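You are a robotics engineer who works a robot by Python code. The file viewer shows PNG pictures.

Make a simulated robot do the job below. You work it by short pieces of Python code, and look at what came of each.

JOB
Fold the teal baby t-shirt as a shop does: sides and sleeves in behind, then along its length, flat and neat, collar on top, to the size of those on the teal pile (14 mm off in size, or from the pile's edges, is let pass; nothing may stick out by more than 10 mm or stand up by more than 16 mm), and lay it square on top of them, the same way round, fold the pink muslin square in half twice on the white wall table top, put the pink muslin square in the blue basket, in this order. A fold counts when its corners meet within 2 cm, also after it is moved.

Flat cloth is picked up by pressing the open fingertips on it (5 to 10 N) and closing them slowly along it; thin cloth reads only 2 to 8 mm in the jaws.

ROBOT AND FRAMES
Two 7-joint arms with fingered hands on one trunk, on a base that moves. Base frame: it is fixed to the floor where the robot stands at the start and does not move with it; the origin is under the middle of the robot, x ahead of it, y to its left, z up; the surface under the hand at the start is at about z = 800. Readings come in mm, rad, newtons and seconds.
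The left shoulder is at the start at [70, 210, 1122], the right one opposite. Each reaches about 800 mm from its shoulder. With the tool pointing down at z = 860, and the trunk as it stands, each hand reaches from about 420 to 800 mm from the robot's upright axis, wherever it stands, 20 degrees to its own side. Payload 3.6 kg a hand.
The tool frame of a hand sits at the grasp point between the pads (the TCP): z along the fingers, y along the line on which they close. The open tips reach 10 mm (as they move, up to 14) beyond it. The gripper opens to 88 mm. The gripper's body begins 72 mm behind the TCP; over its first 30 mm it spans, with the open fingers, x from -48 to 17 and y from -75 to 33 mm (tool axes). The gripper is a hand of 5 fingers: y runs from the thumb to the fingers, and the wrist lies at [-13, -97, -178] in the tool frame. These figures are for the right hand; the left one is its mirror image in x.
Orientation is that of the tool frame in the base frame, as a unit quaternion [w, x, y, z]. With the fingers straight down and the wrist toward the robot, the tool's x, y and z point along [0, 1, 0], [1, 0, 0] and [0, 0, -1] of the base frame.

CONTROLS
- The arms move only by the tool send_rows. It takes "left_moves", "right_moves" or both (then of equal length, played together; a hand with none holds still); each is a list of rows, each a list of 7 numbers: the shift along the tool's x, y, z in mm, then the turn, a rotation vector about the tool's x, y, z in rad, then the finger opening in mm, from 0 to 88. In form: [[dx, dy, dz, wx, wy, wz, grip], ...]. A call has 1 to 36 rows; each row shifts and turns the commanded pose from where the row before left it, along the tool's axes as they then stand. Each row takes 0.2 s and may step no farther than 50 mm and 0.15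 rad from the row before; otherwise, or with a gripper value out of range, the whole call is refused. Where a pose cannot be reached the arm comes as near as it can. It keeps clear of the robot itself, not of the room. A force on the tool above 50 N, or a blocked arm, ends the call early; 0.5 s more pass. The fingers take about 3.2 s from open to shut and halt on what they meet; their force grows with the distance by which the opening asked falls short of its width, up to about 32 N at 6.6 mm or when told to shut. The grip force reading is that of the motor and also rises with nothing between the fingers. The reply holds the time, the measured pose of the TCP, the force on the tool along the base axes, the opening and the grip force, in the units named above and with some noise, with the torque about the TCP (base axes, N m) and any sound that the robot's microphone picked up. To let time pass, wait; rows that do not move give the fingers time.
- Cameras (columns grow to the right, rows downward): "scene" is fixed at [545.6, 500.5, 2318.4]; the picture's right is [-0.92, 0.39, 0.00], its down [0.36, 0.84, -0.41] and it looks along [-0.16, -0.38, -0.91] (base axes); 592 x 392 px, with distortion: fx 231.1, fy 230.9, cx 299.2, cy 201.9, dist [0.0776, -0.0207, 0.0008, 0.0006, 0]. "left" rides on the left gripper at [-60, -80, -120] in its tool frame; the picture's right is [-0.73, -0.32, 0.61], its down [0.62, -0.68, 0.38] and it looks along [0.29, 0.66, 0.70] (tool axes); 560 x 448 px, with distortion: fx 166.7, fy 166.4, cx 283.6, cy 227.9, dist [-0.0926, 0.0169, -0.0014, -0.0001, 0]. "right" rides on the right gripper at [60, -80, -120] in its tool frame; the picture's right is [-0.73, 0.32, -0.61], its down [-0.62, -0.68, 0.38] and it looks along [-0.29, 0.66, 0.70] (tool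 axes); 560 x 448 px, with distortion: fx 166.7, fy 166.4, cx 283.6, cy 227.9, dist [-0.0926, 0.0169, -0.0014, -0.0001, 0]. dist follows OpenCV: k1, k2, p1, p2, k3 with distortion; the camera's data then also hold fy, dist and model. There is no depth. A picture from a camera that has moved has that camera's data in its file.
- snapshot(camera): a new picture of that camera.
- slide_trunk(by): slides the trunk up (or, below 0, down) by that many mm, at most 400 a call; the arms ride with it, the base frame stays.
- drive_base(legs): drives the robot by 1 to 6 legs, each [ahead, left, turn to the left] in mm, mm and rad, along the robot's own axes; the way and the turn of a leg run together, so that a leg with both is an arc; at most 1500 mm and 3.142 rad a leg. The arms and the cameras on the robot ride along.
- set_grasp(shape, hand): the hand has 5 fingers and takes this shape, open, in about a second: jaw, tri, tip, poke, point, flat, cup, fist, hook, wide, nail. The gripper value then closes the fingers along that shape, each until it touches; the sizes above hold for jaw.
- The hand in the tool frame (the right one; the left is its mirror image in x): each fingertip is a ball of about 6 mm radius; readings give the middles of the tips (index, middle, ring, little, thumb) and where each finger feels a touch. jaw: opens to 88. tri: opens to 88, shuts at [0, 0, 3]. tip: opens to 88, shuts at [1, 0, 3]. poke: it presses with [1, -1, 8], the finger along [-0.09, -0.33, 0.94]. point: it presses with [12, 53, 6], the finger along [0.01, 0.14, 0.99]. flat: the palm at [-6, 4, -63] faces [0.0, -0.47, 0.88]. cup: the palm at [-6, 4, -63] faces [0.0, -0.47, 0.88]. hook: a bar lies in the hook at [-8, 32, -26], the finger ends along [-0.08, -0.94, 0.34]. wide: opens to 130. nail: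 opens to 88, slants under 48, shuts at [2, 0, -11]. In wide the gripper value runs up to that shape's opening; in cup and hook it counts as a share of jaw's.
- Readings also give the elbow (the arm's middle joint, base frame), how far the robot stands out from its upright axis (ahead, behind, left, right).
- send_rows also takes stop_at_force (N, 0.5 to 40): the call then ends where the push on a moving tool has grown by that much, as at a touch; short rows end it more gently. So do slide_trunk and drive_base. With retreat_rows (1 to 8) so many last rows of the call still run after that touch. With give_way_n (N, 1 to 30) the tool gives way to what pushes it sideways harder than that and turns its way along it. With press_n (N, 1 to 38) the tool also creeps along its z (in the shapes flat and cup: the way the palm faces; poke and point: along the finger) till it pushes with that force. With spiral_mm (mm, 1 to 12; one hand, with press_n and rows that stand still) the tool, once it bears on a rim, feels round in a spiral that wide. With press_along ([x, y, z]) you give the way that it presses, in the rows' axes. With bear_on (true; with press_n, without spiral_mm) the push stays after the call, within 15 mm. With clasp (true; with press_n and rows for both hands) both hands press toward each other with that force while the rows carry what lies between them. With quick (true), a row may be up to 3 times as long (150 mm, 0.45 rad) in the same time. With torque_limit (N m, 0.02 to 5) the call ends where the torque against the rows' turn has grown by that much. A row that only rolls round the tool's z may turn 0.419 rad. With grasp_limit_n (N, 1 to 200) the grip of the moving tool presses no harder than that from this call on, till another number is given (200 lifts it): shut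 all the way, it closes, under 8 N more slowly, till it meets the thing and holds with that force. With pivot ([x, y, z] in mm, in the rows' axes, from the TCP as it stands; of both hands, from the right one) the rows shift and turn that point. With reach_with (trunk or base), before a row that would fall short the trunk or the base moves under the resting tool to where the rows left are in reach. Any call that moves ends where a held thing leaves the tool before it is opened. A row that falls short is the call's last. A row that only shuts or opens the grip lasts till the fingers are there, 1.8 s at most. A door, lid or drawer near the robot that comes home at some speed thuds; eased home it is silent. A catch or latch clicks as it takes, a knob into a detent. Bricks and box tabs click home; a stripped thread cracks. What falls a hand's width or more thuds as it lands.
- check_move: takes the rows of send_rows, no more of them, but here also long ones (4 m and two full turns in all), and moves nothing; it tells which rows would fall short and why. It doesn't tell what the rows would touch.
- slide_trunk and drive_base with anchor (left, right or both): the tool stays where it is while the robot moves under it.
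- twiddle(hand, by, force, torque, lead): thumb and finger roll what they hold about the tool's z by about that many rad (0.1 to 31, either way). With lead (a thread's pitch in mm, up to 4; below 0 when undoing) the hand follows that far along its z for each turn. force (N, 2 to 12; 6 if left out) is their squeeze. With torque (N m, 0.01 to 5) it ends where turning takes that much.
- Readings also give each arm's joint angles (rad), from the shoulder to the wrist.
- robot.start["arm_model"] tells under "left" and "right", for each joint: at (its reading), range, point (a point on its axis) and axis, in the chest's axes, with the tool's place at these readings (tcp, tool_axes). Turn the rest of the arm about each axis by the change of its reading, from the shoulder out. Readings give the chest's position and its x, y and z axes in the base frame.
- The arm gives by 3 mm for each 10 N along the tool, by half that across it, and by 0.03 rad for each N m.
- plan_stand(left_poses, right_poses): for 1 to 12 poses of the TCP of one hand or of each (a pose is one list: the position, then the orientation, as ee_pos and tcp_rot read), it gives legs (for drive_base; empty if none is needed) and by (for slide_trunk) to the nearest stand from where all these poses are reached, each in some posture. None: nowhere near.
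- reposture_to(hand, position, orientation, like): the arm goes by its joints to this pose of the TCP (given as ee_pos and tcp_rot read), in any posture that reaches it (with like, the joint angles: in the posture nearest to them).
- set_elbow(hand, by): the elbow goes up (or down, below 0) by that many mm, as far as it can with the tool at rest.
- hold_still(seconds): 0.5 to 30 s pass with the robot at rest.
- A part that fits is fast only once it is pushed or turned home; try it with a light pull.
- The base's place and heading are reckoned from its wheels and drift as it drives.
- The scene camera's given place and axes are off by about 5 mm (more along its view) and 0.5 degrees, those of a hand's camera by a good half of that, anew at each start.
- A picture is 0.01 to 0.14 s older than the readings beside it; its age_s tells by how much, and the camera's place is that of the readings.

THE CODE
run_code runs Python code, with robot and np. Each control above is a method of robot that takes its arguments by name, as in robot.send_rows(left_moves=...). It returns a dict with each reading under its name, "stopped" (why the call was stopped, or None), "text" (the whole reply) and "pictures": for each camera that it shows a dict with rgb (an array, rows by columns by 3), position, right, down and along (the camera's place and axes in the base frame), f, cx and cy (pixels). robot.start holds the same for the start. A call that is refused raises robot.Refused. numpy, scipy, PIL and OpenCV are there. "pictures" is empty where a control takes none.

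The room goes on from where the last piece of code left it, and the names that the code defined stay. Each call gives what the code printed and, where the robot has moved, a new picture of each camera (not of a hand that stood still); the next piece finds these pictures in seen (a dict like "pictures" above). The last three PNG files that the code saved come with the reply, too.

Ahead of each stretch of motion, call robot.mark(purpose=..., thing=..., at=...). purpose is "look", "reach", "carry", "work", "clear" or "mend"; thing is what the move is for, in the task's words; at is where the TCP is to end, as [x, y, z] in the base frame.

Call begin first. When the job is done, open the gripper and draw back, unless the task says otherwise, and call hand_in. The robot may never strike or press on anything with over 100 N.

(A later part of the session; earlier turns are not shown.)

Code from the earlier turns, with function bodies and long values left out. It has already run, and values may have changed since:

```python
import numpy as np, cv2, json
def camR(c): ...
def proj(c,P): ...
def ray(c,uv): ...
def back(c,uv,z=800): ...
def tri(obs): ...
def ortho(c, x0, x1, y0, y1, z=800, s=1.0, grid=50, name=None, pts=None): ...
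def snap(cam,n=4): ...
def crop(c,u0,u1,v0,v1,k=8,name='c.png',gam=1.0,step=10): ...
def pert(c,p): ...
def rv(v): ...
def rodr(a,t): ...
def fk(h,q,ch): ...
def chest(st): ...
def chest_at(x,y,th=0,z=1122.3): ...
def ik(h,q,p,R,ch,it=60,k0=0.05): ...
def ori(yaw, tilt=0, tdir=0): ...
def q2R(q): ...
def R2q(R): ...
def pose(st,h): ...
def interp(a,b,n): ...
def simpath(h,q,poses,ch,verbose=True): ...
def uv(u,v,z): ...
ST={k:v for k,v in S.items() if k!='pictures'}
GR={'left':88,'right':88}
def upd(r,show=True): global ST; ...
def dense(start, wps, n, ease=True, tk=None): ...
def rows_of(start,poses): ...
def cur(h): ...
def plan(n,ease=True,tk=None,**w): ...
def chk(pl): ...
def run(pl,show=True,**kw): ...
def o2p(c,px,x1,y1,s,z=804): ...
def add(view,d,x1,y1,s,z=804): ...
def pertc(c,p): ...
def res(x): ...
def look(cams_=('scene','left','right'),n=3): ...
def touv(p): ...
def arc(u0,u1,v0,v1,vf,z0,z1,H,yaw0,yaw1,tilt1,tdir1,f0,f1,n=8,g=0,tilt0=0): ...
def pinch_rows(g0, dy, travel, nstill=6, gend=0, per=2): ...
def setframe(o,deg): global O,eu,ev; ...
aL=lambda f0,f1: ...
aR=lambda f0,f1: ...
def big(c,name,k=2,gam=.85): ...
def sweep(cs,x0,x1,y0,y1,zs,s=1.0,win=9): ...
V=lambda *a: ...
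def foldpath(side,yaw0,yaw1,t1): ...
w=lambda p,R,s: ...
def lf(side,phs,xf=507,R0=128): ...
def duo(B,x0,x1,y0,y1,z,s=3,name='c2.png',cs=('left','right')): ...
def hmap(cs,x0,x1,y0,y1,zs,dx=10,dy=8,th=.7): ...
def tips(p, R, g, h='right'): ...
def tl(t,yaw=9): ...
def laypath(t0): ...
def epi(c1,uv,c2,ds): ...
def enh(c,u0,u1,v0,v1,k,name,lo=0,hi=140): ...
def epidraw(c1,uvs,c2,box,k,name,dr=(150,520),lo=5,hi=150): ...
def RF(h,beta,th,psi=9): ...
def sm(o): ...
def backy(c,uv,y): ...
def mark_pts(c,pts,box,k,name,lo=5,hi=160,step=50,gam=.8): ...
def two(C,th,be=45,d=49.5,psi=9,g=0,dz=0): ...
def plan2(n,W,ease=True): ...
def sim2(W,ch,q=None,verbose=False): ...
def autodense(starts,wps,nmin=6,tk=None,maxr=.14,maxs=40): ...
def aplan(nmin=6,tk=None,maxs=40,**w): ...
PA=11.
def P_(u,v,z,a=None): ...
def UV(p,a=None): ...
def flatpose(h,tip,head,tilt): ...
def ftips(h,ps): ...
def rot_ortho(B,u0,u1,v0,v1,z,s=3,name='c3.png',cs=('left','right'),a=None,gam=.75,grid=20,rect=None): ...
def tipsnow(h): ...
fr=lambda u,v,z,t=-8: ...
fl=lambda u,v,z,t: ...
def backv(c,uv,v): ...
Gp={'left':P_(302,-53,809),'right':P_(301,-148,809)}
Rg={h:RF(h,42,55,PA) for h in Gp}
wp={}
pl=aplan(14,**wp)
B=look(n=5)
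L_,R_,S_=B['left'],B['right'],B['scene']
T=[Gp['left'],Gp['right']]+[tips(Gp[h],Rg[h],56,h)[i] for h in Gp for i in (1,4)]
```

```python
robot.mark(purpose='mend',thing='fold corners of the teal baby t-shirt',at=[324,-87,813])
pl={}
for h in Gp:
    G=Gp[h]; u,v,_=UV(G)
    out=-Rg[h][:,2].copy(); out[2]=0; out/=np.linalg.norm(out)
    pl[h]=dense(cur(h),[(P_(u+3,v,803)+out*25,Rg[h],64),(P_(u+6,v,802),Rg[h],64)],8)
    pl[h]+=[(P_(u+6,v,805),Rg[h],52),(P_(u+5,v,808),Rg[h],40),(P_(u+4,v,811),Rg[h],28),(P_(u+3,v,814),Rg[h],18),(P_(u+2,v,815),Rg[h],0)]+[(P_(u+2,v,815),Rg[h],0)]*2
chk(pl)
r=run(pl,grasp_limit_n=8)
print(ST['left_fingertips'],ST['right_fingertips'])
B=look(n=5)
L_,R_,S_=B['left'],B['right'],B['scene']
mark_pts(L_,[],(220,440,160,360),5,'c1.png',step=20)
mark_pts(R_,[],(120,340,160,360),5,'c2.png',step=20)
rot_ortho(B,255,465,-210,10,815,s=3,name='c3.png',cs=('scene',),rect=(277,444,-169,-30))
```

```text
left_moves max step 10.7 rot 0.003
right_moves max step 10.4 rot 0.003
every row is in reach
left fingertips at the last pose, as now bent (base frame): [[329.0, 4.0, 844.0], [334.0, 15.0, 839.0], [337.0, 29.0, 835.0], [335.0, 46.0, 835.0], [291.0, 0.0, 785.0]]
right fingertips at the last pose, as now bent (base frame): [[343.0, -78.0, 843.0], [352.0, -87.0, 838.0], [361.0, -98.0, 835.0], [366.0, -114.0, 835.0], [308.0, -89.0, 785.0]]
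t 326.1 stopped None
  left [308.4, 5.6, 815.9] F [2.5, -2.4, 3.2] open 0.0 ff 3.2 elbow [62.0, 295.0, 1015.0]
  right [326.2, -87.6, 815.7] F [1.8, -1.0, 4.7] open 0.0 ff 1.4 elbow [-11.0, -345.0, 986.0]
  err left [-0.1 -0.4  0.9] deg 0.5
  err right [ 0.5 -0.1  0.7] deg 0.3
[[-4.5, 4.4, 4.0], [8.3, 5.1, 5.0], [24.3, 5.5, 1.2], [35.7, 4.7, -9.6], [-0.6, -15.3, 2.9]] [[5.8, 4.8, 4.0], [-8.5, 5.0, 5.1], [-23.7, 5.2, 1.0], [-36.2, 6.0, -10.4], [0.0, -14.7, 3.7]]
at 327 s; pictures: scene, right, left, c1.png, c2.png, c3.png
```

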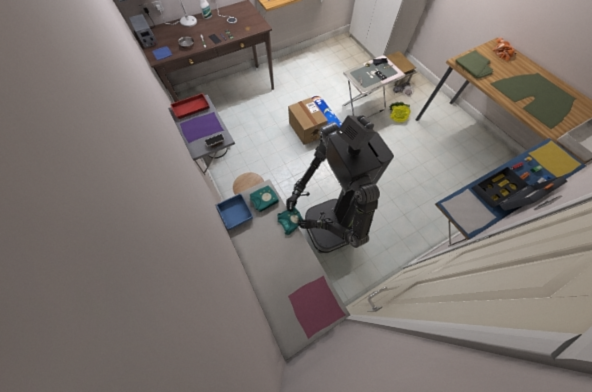

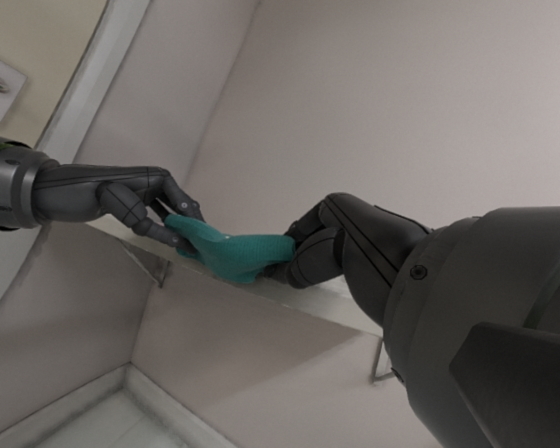

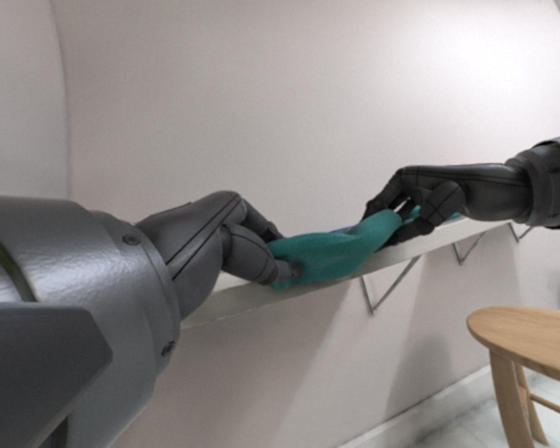

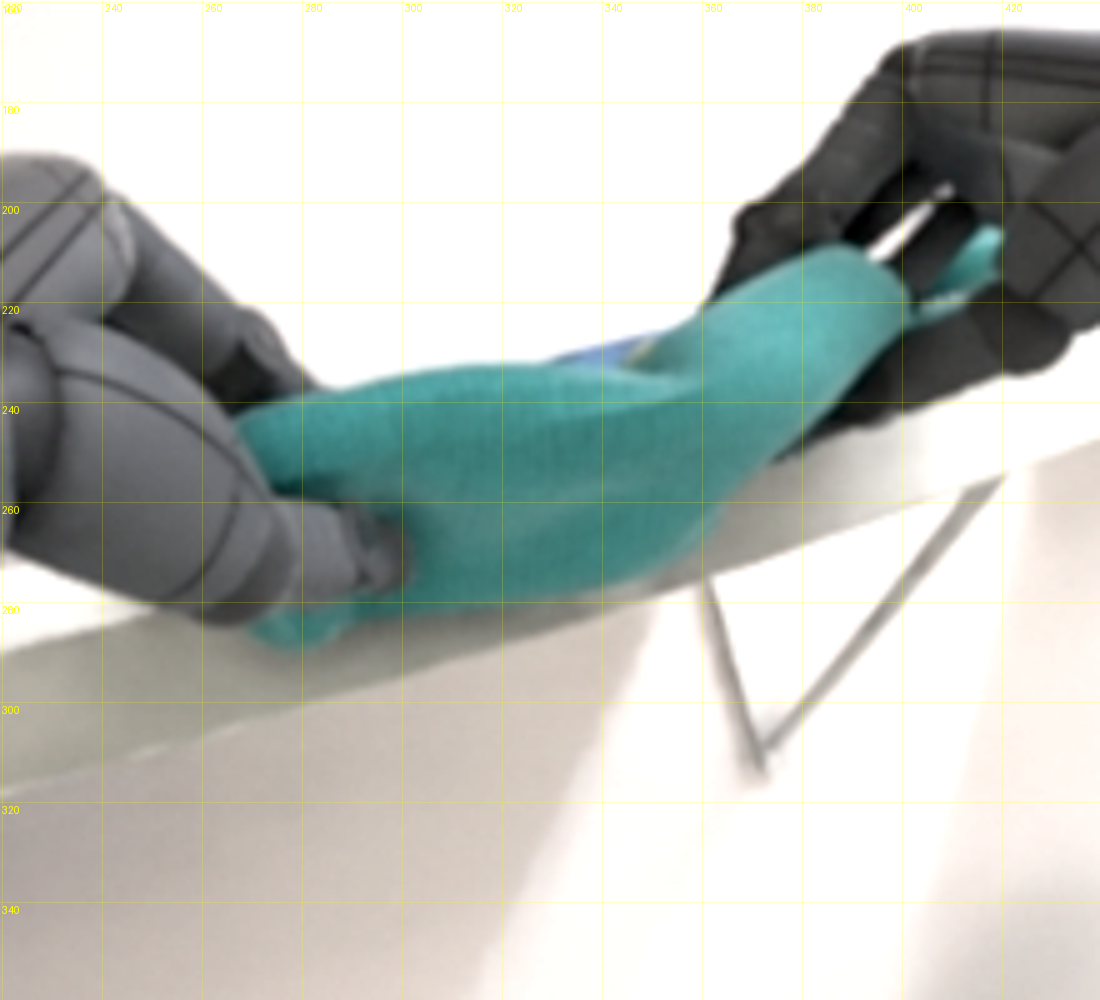

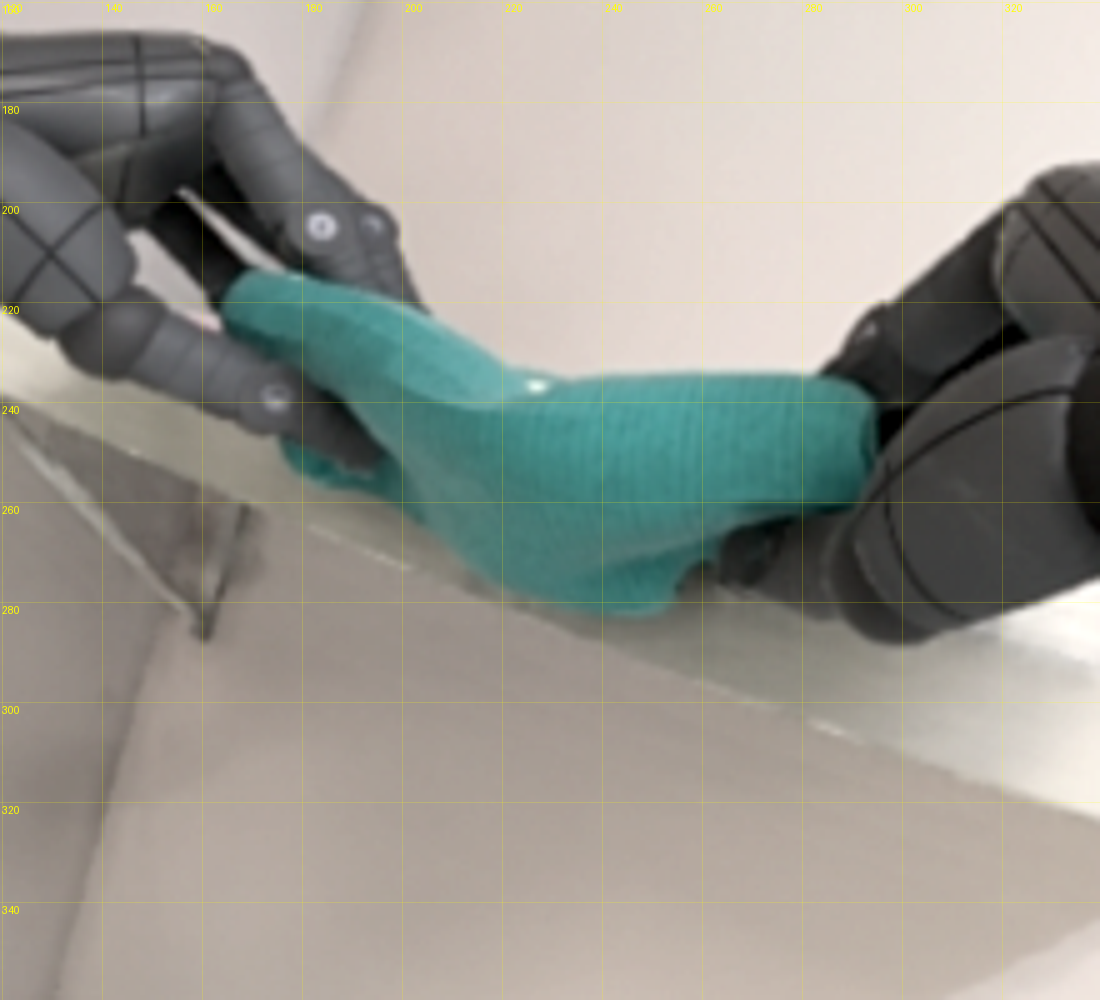

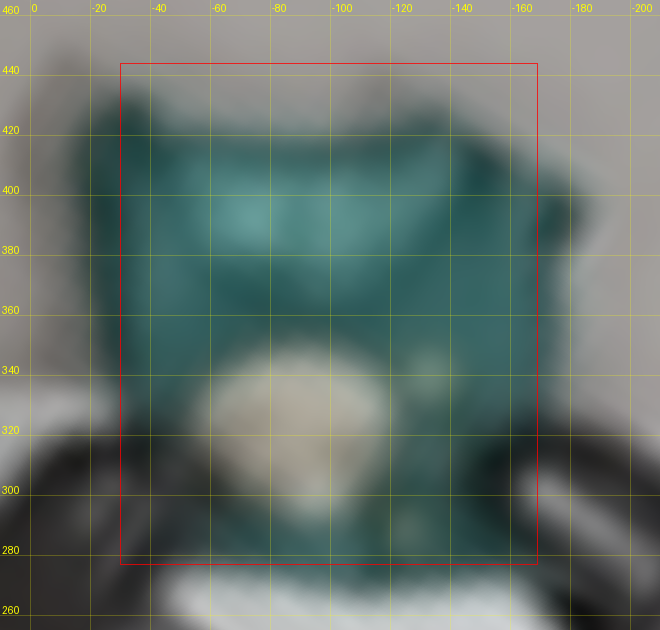

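```python
def twoU(u,z,th,be=45,d=50.5,v=-100,g=0,a=None):
    a=PA if a is None else a
    return two(P_(u,v,z,a),th,be,d,a,g)
W1=[twoU(306,835,52,42),twoU(325,890,38,42),twoU(350,945,15,44),twoU(368,972,-8,46),twoU(385,972,-25,48)]
W2=[twoU(385,972,-25,48),twoU(398,940,-35,50),twoU(436,915,-40,52),twoU(474,880,-44,52),twoU(500,845,-47,52)]
print([w['left'][0].round().tolist() for w in W1+W2])
o=sim2(W1,chest(ST)); print('L',sm(o['left']),'| R',sm(o['right']))
q={h:o[h][-1][0] for h in o}
for bx,by in [(0,-40),(20,-30),(45,-30),(60,-30)]:
    o2=sim2(W2,chest_at(bx,by,0,1283),q); print(bx,by,'L',sm(o2['left']),'| R',sm(o2['right']))
```

```text
[[310.0, 10.0, 835.0], [328.0, 13.0, 890.0], [353.0, 18.0, 945.0], [371.0, 22.0, 972.0], [387.0, 25.0, 972.0], [387.0, 25.0, 972.0], [400.0, 27.0, 940.0], [437.0, 35.0, 915.0], [475.0, 42.0, 880.0], [500.0, 47.0, 845.0]]
L 0/0.22 0/0.49 0/0.30 0/0.29 0/0.44 | R 0/0.76 0/0.70 0/0.48 0/0.54 0/0.58
0 -40 L 0/0.22 0/0.40 0/0.62 0/0.66 0/0.63 | R 0/0.47 0/0.57 0/0.53 0/0.46 0/0.39
20 -30 L 0/0.16 0/0.33 0/0.55 0/0.67 0/0.66 | R 0/0.40 0/0.59 0/0.55 0/0.48 0/0.42
45 -30 L 0/0.09 0/0.26 0/0.47 0/0.68 0/0.68 | R 0/0.31 0/0.50 0/0.58 0/0.52 0/0.46
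60 -30 L 0/0.05 0/0.22 0/0.42 0/0.67 0/0.70 | R 0/0.26 0/0.45 0/0.59 0/0.54 0/0.49
at 327 s; pictures: none, as the robot has not moved
```

```python
robot.mark(purpose='mend',thing='folded teal baby t-shirt',at=[345,-35,975])
pl=plan2(22,[twoU(305,835,52,42),twoU(318,890,38,42),twoU(335,945,15,44),twoU(342,975,-10,47)])
pl={h:[cur(h)]*2+pl[h] for h in pl}
chk(pl)
r=run(pl)
print(ST['left_fingertips'],ST['right_fingertips'])
if not r['stopped'] and min(ST['left_finger_force'],ST['right_finger_force'])>5:
    r=upd(robot.drive_base(legs=[[55,15,0]]))
B=look(n=4)
L_,R_,S_=B['left'],B['right'],B['scene']
mark_pts(L_,[],(210,430,190,420),4,'c1.png',step=20)
mark_pts(R_,[],(130,350,190,420),4,'c2.png',step=20)
enh(S_,255,325,190,255,14,'c3.png',5,170)
```

```text
left_moves max step 14.0 rot 0.097
right_moves max step 14.0 rot 0.097
every row is in reach
left fingertips at the last pose, as now bent (base frame): [[351.0, 10.0, 975.0], [348.0, 19.0, 963.0], [345.0, 31.0, 954.0], [337.0, 47.0, 954.0], [333.0, 11.0, 973.0]]
right fingertips at the last pose, as now bent (base frame): [[369.0, -75.0, 974.0], [368.0, -84.0, 963.0], [367.0, -98.0, 956.0], [367.0, -114.0, 955.0], [351.0, -82.0, 974.0]]
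t 332.2 stopped None
  left [347.2, 16.5, 973.5] F [1.5, -2.0, -2.8] open 0.0 ff 8.8 elbow [131.0, 402.9, 1148.0]
  right [365.4, -82.4, 973.5] F [1.1, 0.1, -0.2] open 0.0 ff 8.2 elbow [158.0, -480.0, 1116.0]
  err left [ 2.  -0.2 -1.5] deg 0.4
  err right [ 1.   0.1 -1.5] deg 0.2
[[-4.2, 2.6, 2.0], [8.5, 2.8, 4.7], [23.3, 2.4, 0.5], [36.7, -0.2, -10.2], [-0.2, -14.1, 3.7]] [[5.0, 4.9, 4.0], [-8.5, 5.2, 3.3], [-22.5, 0.3, 0.0], [-36.1, -0.4, -10.2], [-0.4, -12.7, 3.5]]
t 334.2 stopped None
  left [401.2, 31.2, 973.5] F [1.1, -2.5, -2.4] open 0.0 ff 7.7 elbow [185.0, 418.0, 1148.0]
  right [419.2, -67.9, 973.4] F [1.0, 0.9, -0.1] open 0.0 ff 8.1 elbow [213.0, -464.9, 1116.0]
at 336 s; pictures: scene, right, left, c1.png, c2.png, c3.png
```

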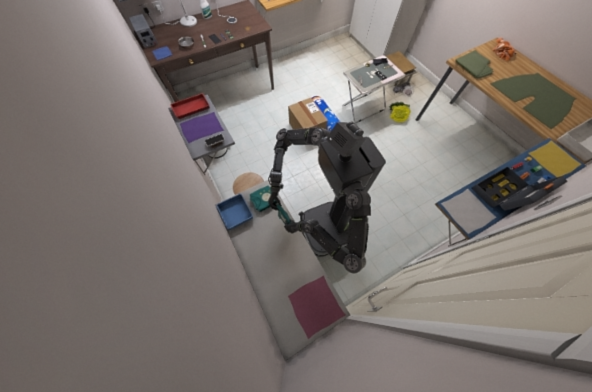

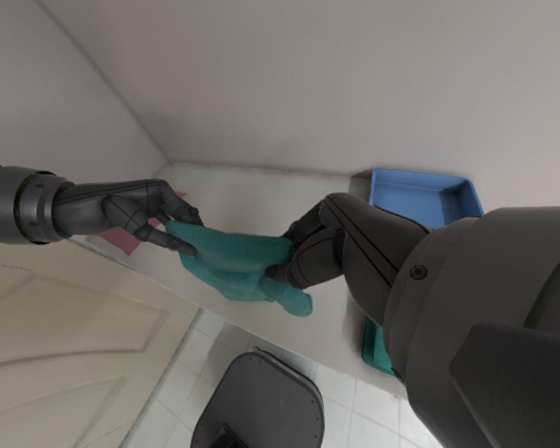

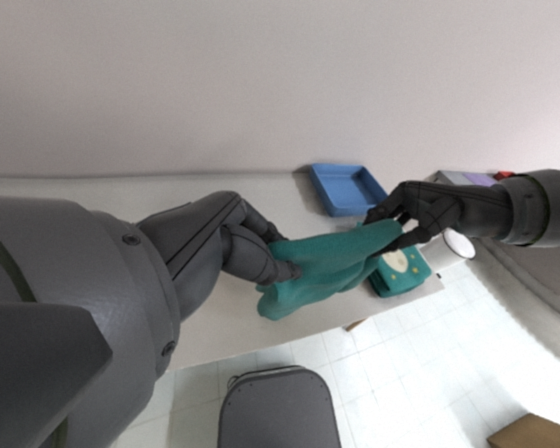

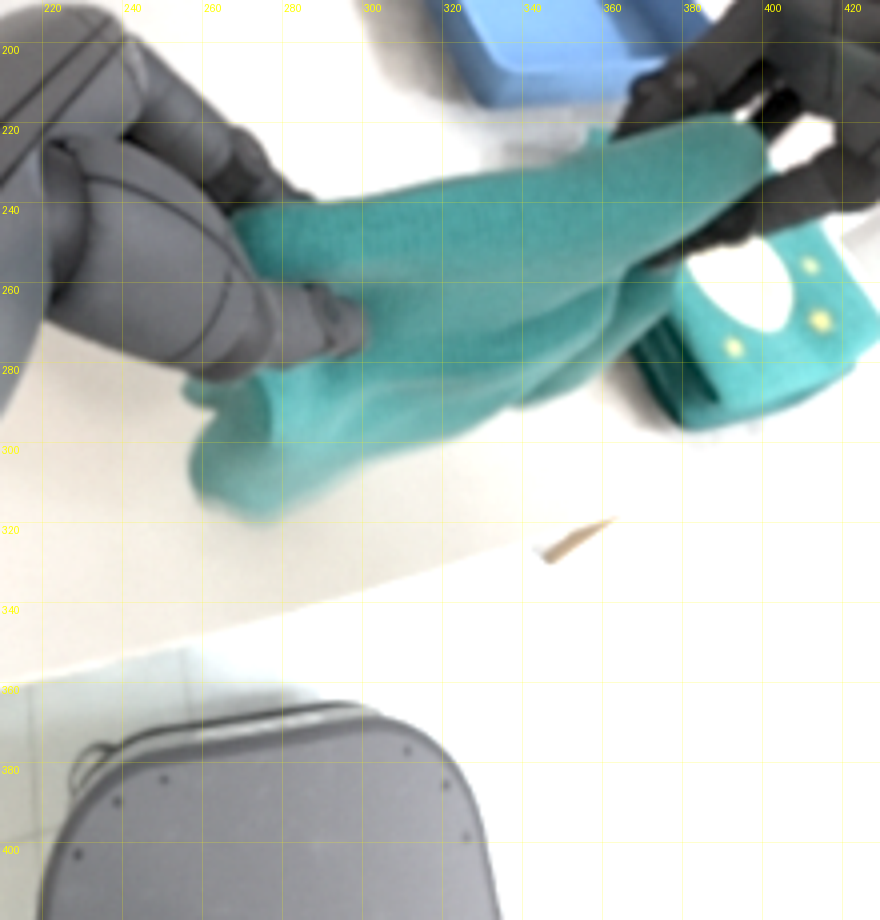

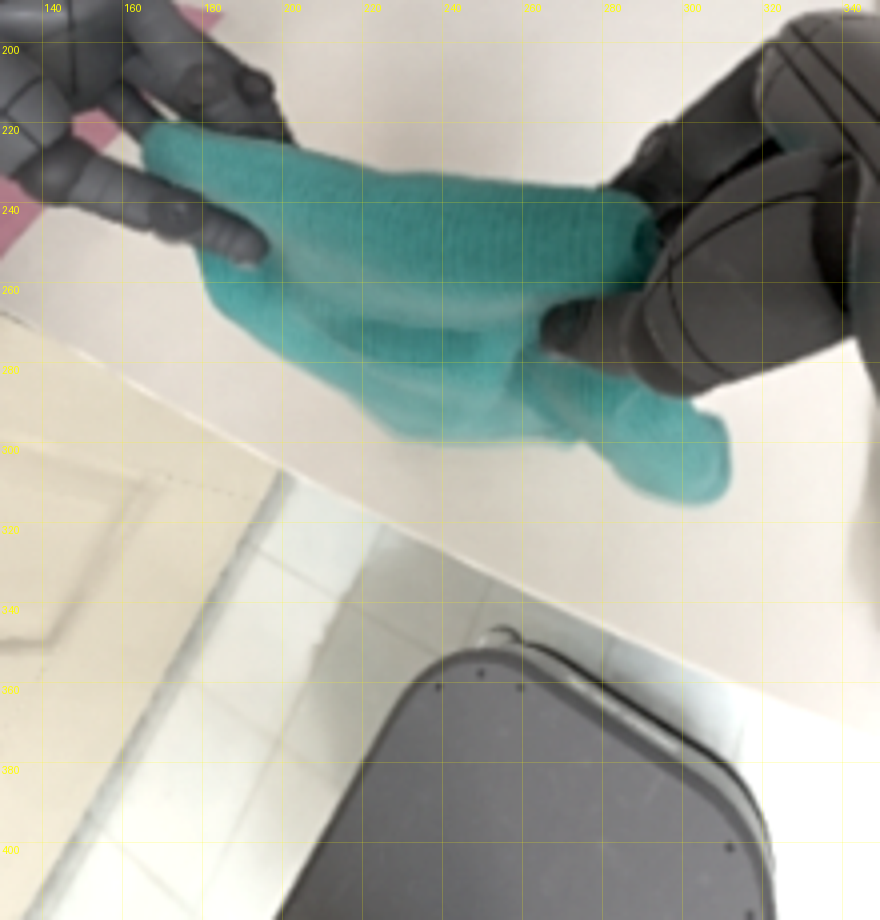

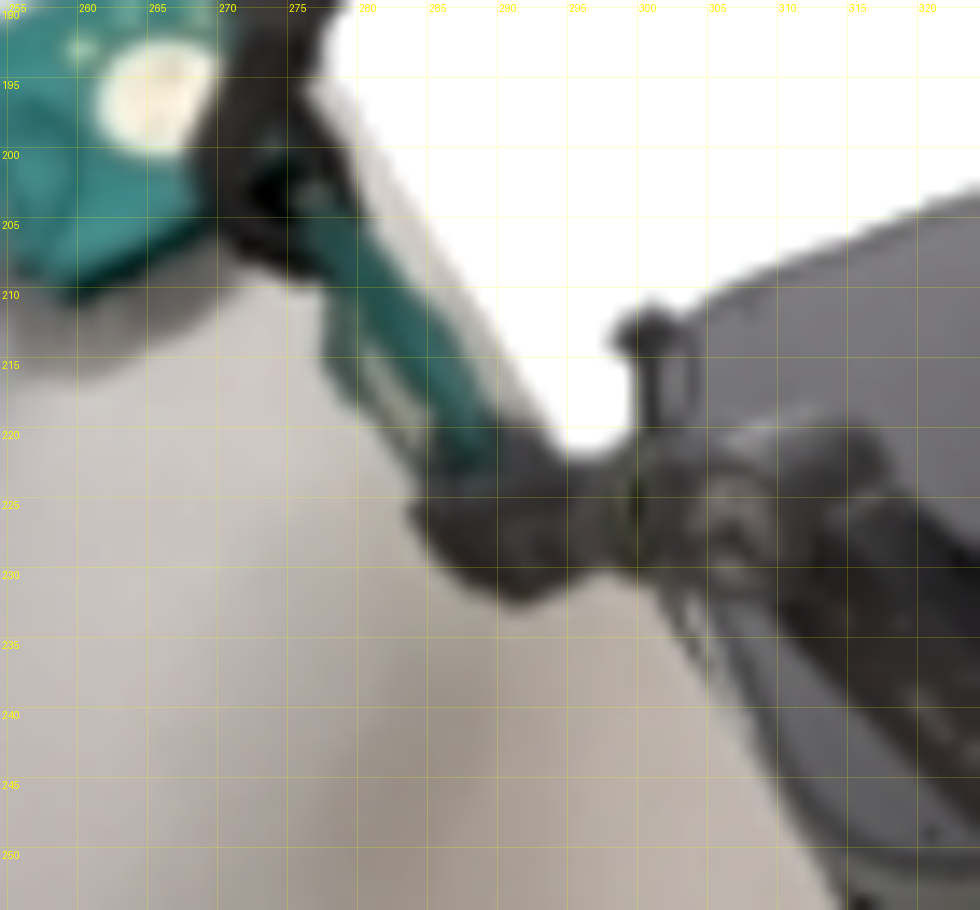

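```python
robot.mark(purpose='mend',thing='folded teal baby t-shirt',at=[395,-20,955])
V0=float(UV(0.5*(cur('left')[0]+cur('right')[0]))[1]); print(V0)
pl=plan2(10,[twoU(385,957,-48,52,v=V0)])
chk(pl)
r=run(pl)
B=look(n=4)
L_,R_,S_=B['left'],B['right'],B['scene']
mark_pts(L_,[],(210,430,150,380),4,'c1.png',step=20)
mark_pts(R_,[],(130,350,150,380),4,'c2.png',step=20)
mark_pts(S_,[P_(u,-100,820) for u in (340,380,420)],(255,325,190,255),14,'c3.png',step=10)
```

```text
-96.28270871972332
left_moves max step 3.8 rot 0.113
right_moves max step 3.6 rot 0.113
every row is in reach
left fingertips at the last pose, as now bent (base frame): [[391.0, 24.0, 957.0], [381.0, 30.0, 948.0], [372.0, 40.0, 943.0], [365.0, 55.0, 942.0], [376.0, 23.0, 966.0]]
right fingertips at the last pose, as now bent (base frame): [[409.0, -63.0, 954.0], [402.0, -73.0, 947.0], [395.0, -87.0, 945.0], [395.0, -103.0, 942.0], [395.0, -71.0, 965.0]]
t 338.2 stopped None
  left [387.1, 29.0, 956.9] F [2.3, -3.5, -3.5] open 0.0 ff 8.0 elbow [208.0, 413.0, 1165.0]
  right [406.1, -69.8, 956.9] F [2.1, -0.2, 0.7] open 0.0 ff 7.4 elbow [250.0, -435.0, 1117.0]
  err left [ 0.4  0.5 -0.1] deg 0.1
  err right [ 0.2  0.8 -0.1] deg 0.3
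at 340 s; pictures: scene, right, left, c1.png, c2.png, c3.png
```

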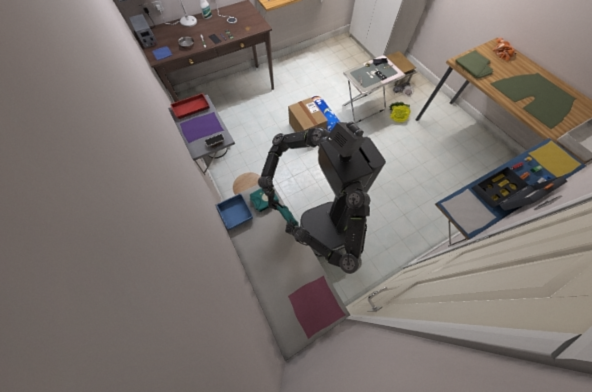

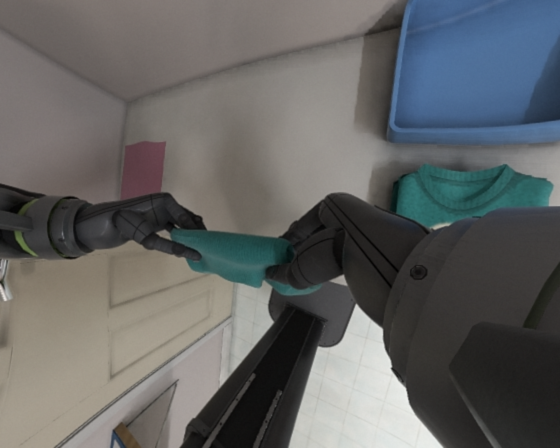

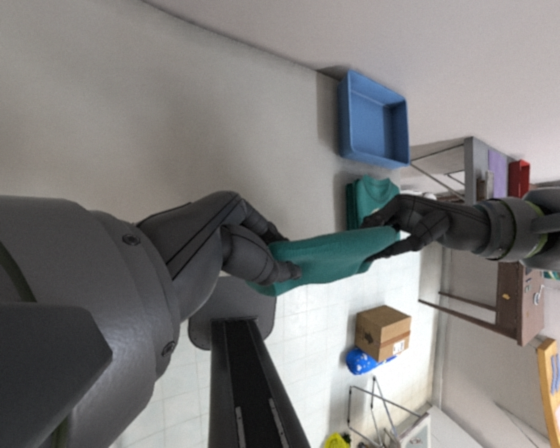

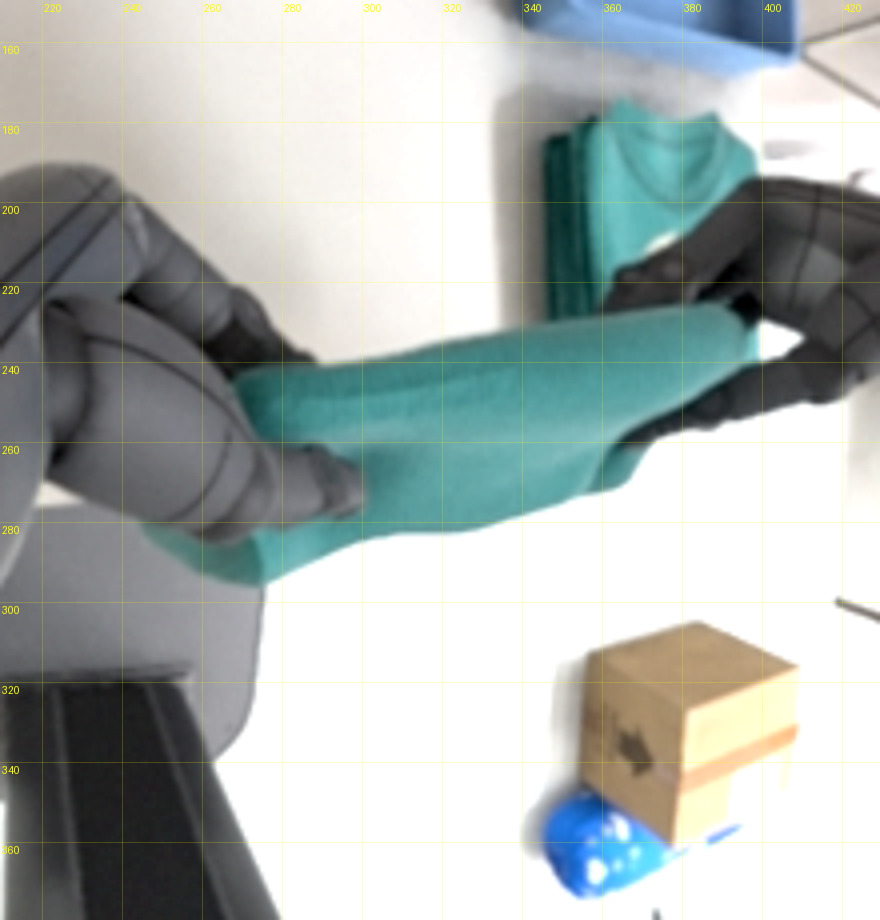

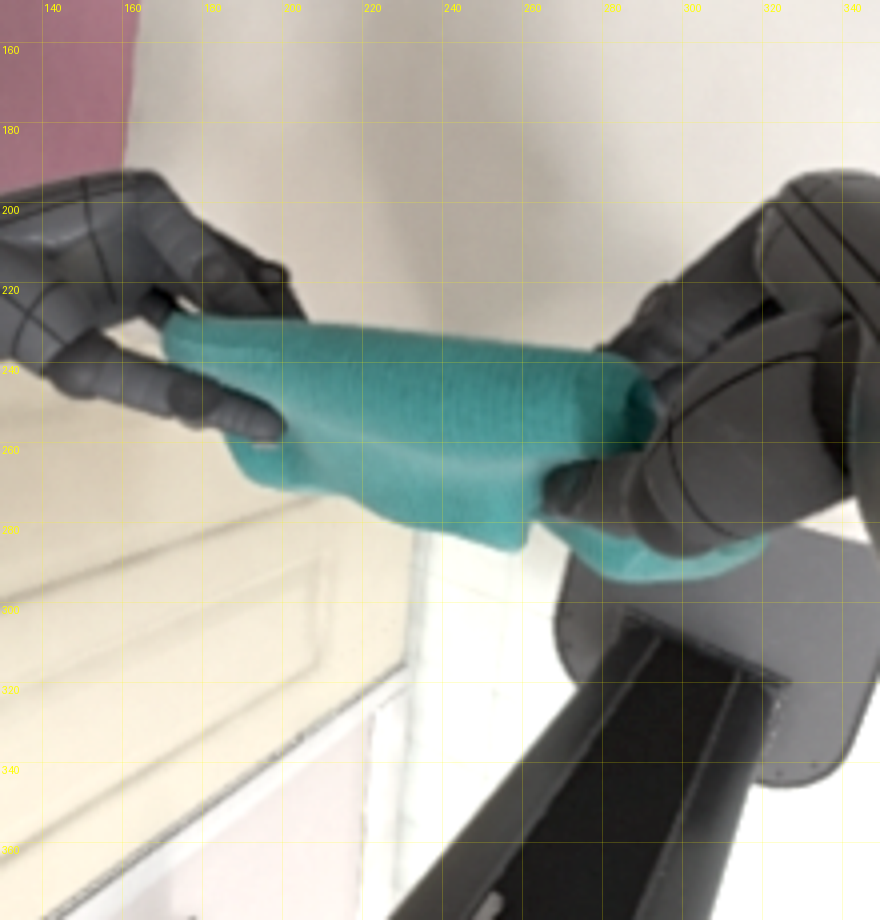

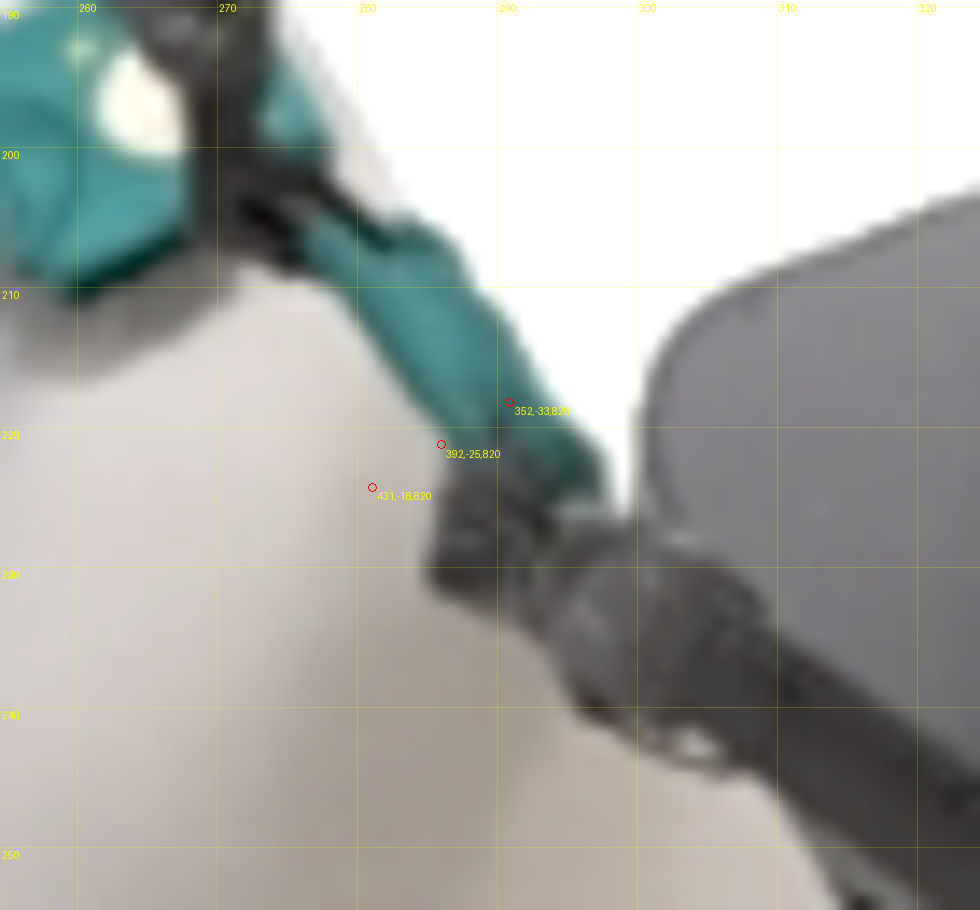

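```python
robot.mark(purpose='mend',thing='folded teal baby t-shirt',at=[512,0,840])
pl=plan2(20,[twoU(384,926,-48,52,v=V0),twoU(420,918,-48,52,v=V0),twoU(453,900,-48,52,v=V0),twoU(483,872,-48,52,v=V0),twoU(506,840,-50,52,v=V0)])
chk(pl)
r=run(pl)
print(ST['left_joint angles'],ST['right_joint angles'],ST['chest position'])
B=look(n=5)
L_,R_,S_=B['left'],B['right'],B['scene']
mark_pts(L_,[],(210,430,170,400),4,'c1.png',step=20)
mark_pts(R_,[],(130,350,170,400),4,'c2.png',step=20)
rot_ortho(B,330,560,-210,10,815,s=3,name='c3.png')
```

```text
left_moves max step 18.6 rot 0.008
right_moves max step 18.6 rot 0.008
every row is in reach
left fingertips at the last pose, as now bent (base frame): [[509.0, 46.0, 840.0], [499.0, 53.0, 832.0], [490.0, 63.0, 827.0], [483.0, 78.0, 826.0], [494.0, 47.0, 849.0]]
right fingertips at the last pose, as now bent (base frame): [[527.0, -42.0, 837.0], [520.0, -52.0, 830.0], [513.0, -66.0, 828.0], [513.0, -82.0, 826.0], [513.0, -50.0, 848.0]]
t 345.0 stopped None
  left [505.4, 51.4, 839.7] F [1.6, -3.5, -2.8] open 0.0 ff 8.8 elbow [258.0, 329.0, 1107.0]
  right [524.2, -48.8, 840.0] F [2.1, 0.3, 0.9] open 0.0 ff 7.6 elbow [310.0, -281.0, 1099.0]
  err left [-0.  -0.2 -0.3] deg 0.1
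  err right [-0.5 -1.3 -0. ] deg 0.3
[0.81, 0.637, -1.318, 1.227, 1.731, -0.754, 1.054] [0.883, 0.178, -1.098, 0.646, 1.639, -1.136, 0.592] [-2.0, -41.6, 1283.0]
at 347 s; pictures: scene, right, left, c1.png, c2.png, c3.png
```

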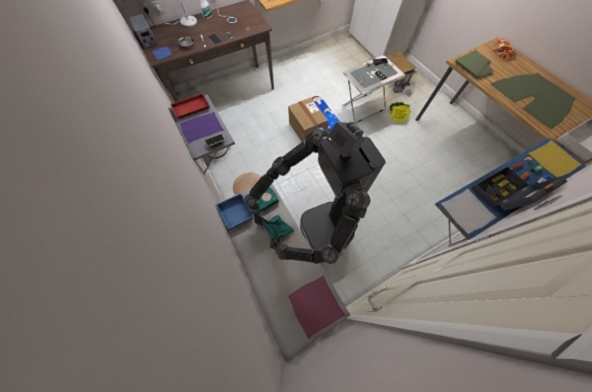

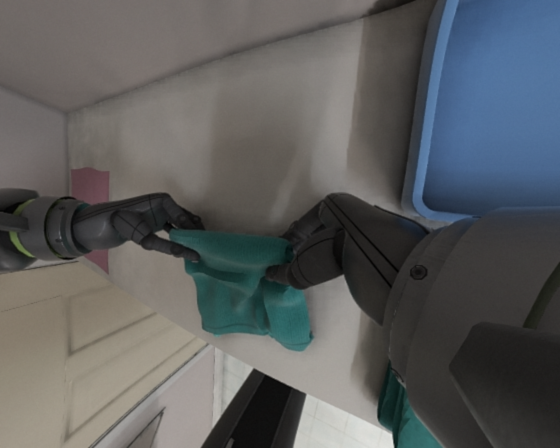

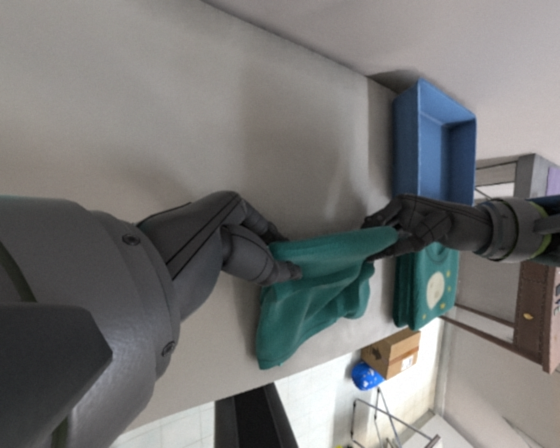

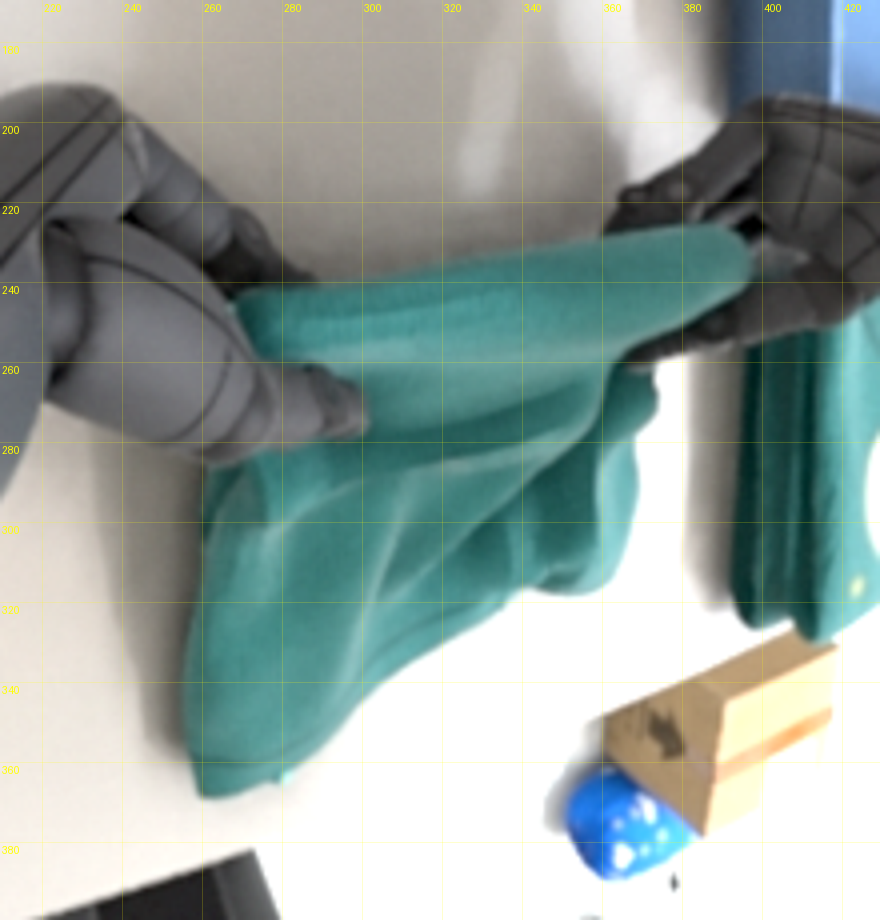

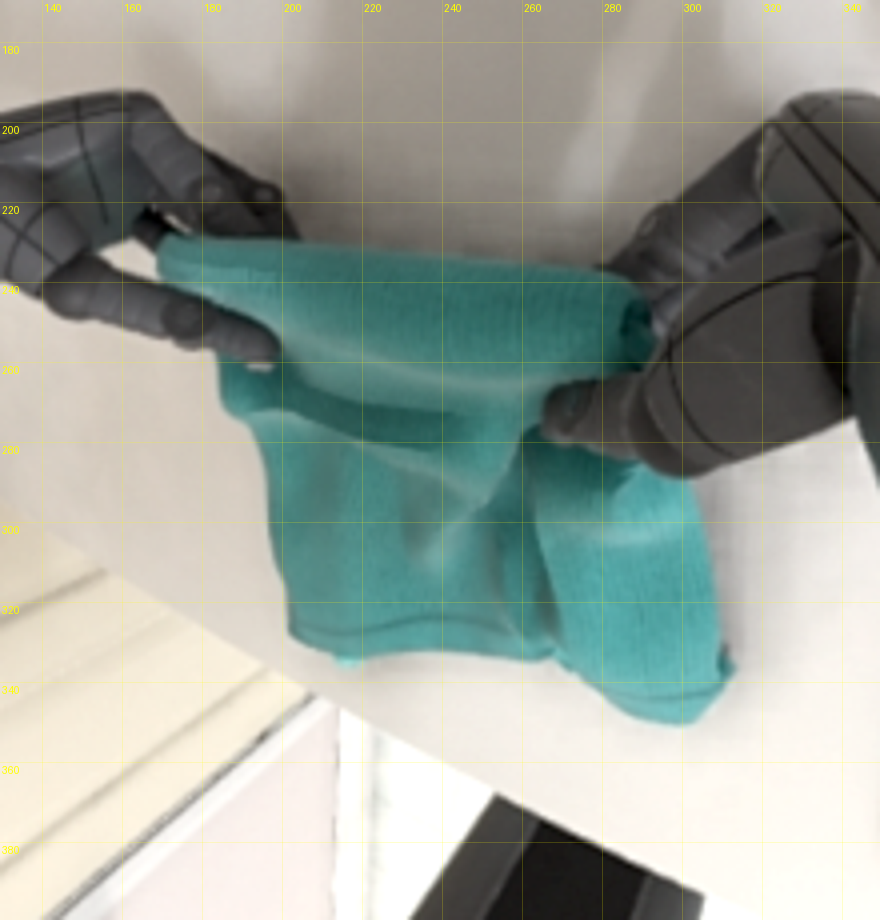

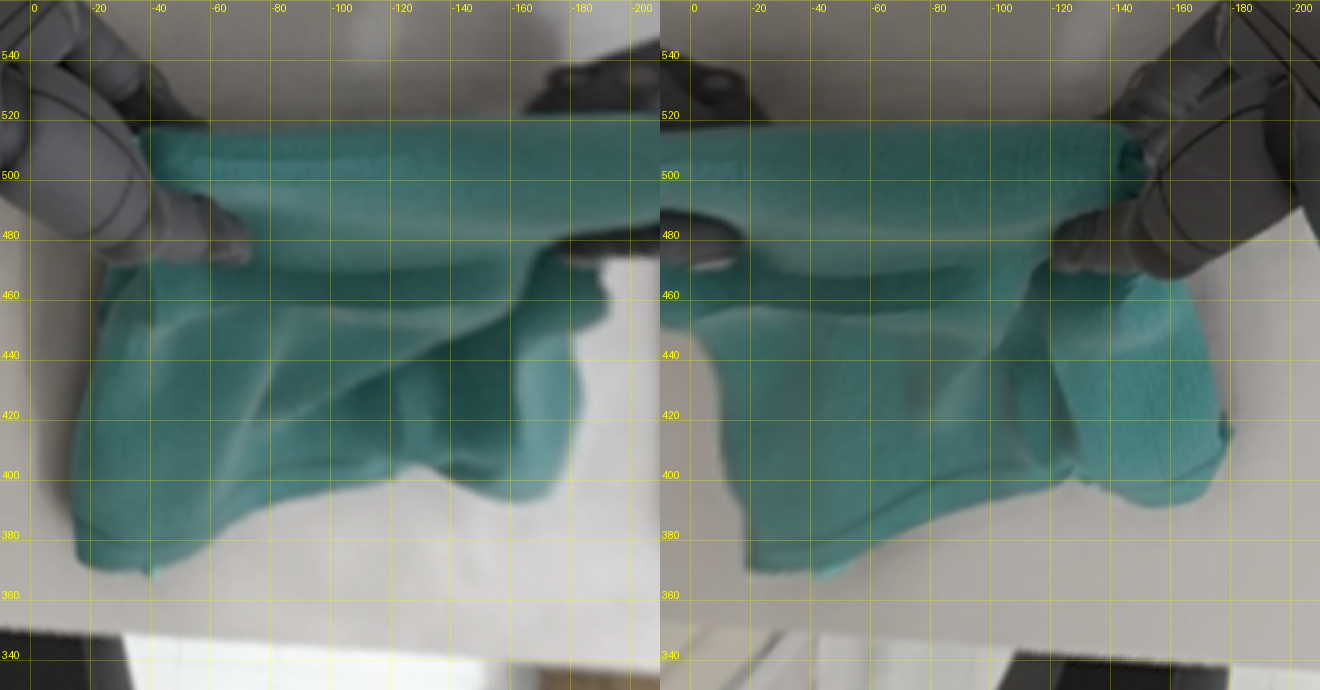

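```python
robot.mark(purpose='mend',thing='hem of the teal baby t-shirt',at=[400,-90,885])
pre={};wp={}
for h,s in [('left',1),('right',-1)]:
    p,R,_=cur(h)
    out=-R[:,2].copy(); out[2]=0; out/=np.linalg.norm(out)
    pre[h]=[(p+P_(3,0,-1),R,16),(p+P_(4,0,-1),R,32)]
    wp[h]=[(p+out*42+V(0,0,2),R,36),(P_(500,V0+s*92,892),RF(h,35,-25,PA-s*15),36),(P_(392,V0+s*68,885),ori(PA-s*45,5,PA-s*45),34)]
D=autodense({h:pre[h][-1] for h in pre},wp,18)
W={h:pre[h]+D[h] for h in D}
chk(W)
for p,R,g in W['right'][::3]: print(UV(p).round(),UV(tips(p,R,g))[[3,4]].round().tolist(),UV(p+R@V(-20,33,-70)).round())
```

```text
left_moves max step 14.7 rot 0.139
right_moves max step 14.4 rot 0.139
right hand would fall short: row 6 (row 6: the arm is stretched; short by 12.0 mm and 0.0 rad; another posture of the arm reaches the last pose; with reach_with the robot looks for a place from which the rows are in reach)
left fingertips at the last pose, as now bent (base frame): [[389.0, 42.0, 883.0], [398.0, 53.0, 882.0], [404.0, 65.0, 886.0], [409.0, 77.0, 895.0], [379.0, 56.0, 880.0]]
right fingertips at the last pose, as now bent (base frame): [[415.0, -79.0, 882.0], [426.0, -87.0, 882.0], [435.0, -99.0, 886.0], [445.0, -107.0, 895.0], [411.0, -98.0, 882.0]]
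[ 508. -148.  839.] [[502.0, -178.0, 813.0], [498.0, -147.0, 850.0]] [ 550. -215.  832.]
[ 516. -161.  839.] [[515.0, -191.0, 807.0], [500.0, -160.0, 857.0]] [ 558. -228.  832.]
[ 527. -185.  843.] [[528.0, -215.0, 809.0], [509.0, -184.0, 861.0]] [ 570. -252.  837.]
[ 518. -189.  867.] [[532.0, -221.0, 838.0], [497.0, -191.0, 882.0]] [ 573. -247.  876.]
[ 496. -188.  892.] [[525.0, -216.0, 872.0], [474.0, -193.0, 900.0]] [ 559. -227.  923.]
[ 463. -181.  891.] [[502.0, -203.0, 884.0], [441.0, -191.0, 894.0]] [ 520. -201.  943.]
[ 427. -173.  889.] [[469.0, -188.0, 893.0], [407.0, -187.0, 888.0]] [ 473. -179.  954.]
[ 403. -167.  886.] [[445.0, -177.0, 897.0], [385.0, -183.0, 883.0]] [ 440. -165.  957.]
[ 392. -164.  885.] [[434.0, -172.0, 898.0], [375.0, -181.0, 881.0]] [ 425. -159.  958.]
at 347 s; pictures: scene
```

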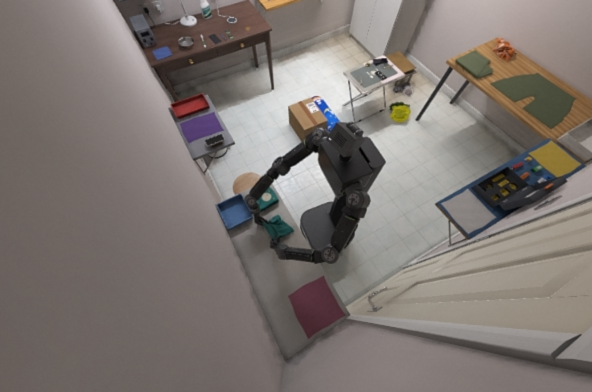

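```python
print('basket corner',UV(back(R_,[(405,205)],858)).round(),UV(back(L_,[(396,212)],858)).round())
pre={};wp={}
for h,s in [('left',1),('right',-1)]:
    p,R,_=cur(h)
    R1=RF(h,44,-30,PA)
    pre[h]=dense((p,R,0),[(p+P_(0,0,1),R1,34)],4,False)
    wp[h]=[(p+P_(10,s*26,24),RF(h,40,-24,PA),36),(P_(490,V0+s*82,896),RF(h,22,-10,PA-s*18),36),(P_(392,V0+s*68,885),ori(PA-s*45,5,PA-s*45),34)]
D=autodense({h:pre[h][-1] for h in pre},wp,14)
W={h:pre[h]+D[h] for h in D}
chk(W)
for p,R,g in W['right'][::2]: print(UV(p).round(),UV(tips(p,R,g))[[3,4]].round().tolist(),UV(p+R@V(-40,33,-60)).round())
```

```text
basket corner [[ 555. -237.  858.]] [[ 542. -176.  858.]]
left_moves max step 13.4 rot 0.138
right_moves max step 13.4 rot 0.139
every row is in reach
left fingertips at the last pose, as now bent (base frame): [[389.0, 42.0, 882.0], [398.0, 53.0, 881.0], [404.0, 65.0, 885.0], [409.0, 77.0, 895.0], [379.0, 56.0, 880.0]]
right fingertips at the last pose, as now bent (base frame): [[415.0, -79.0, 882.0], [426.0, -87.0, 882.0], [435.0, -99.0, 886.0], [445.0, -107.0, 895.0], [410.0, -98.0, 882.0]]
[ 505. -148.  840.] [[499.0, -179.0, 817.0], [497.0, -147.0, 847.0]] [ 534. -220.  823.]
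[ 505. -148.  841.] [[512.0, -180.0, 814.0], [488.0, -147.0, 851.0]] [ 539. -219.  833.]
[ 507. -151.  843.] [[520.0, -184.0, 816.0], [485.0, -150.0, 854.0]] [ 543. -221.  841.]
[ 511. -159.  850.] [[525.0, -193.0, 823.0], [488.0, -158.0, 860.0]] [ 548. -229.  849.]
[ 515. -172.  861.] [[532.0, -206.0, 836.0], [492.0, -171.0, 870.0]] [ 553. -241.  864.]
[ 512. -177.  875.] [[535.0, -211.0, 855.0], [488.0, -178.0, 882.0]] [ 557. -241.  888.]
[ 500. -179.  892.] [[531.0, -209.0, 879.0], [476.0, -183.0, 896.0]] [ 553. -232.  918.]
[ 482. -178.  896.] [[519.0, -203.0, 891.0], [459.0, -186.0, 898.0]] [ 539. -218.  934.]
[ 458. -175.  895.] [[498.0, -195.0, 896.0], [436.0, -187.0, 895.0]] [ 514. -204.  943.]
[ 432. -171.  893.] [[474.0, -186.0, 899.0], [412.0, -185.0, 890.0]] [ 486. -192.  947.]
[ 411. -168.  889.] [[454.0, -179.0, 899.0], [393.0, -183.0, 886.0]] [ 462. -182.  948.]
[ 399. -166.  887.] [[441.0, -175.0, 898.0], [382.0, -182.0, 883.0]] [ 448. -176.  948.]
[ 392. -164.  885.] [[434.0, -172.0, 898.0], [375.0, -181.0, 881.0]] [ 440. -173.  948.]
at 350 s; pictures: scene
```

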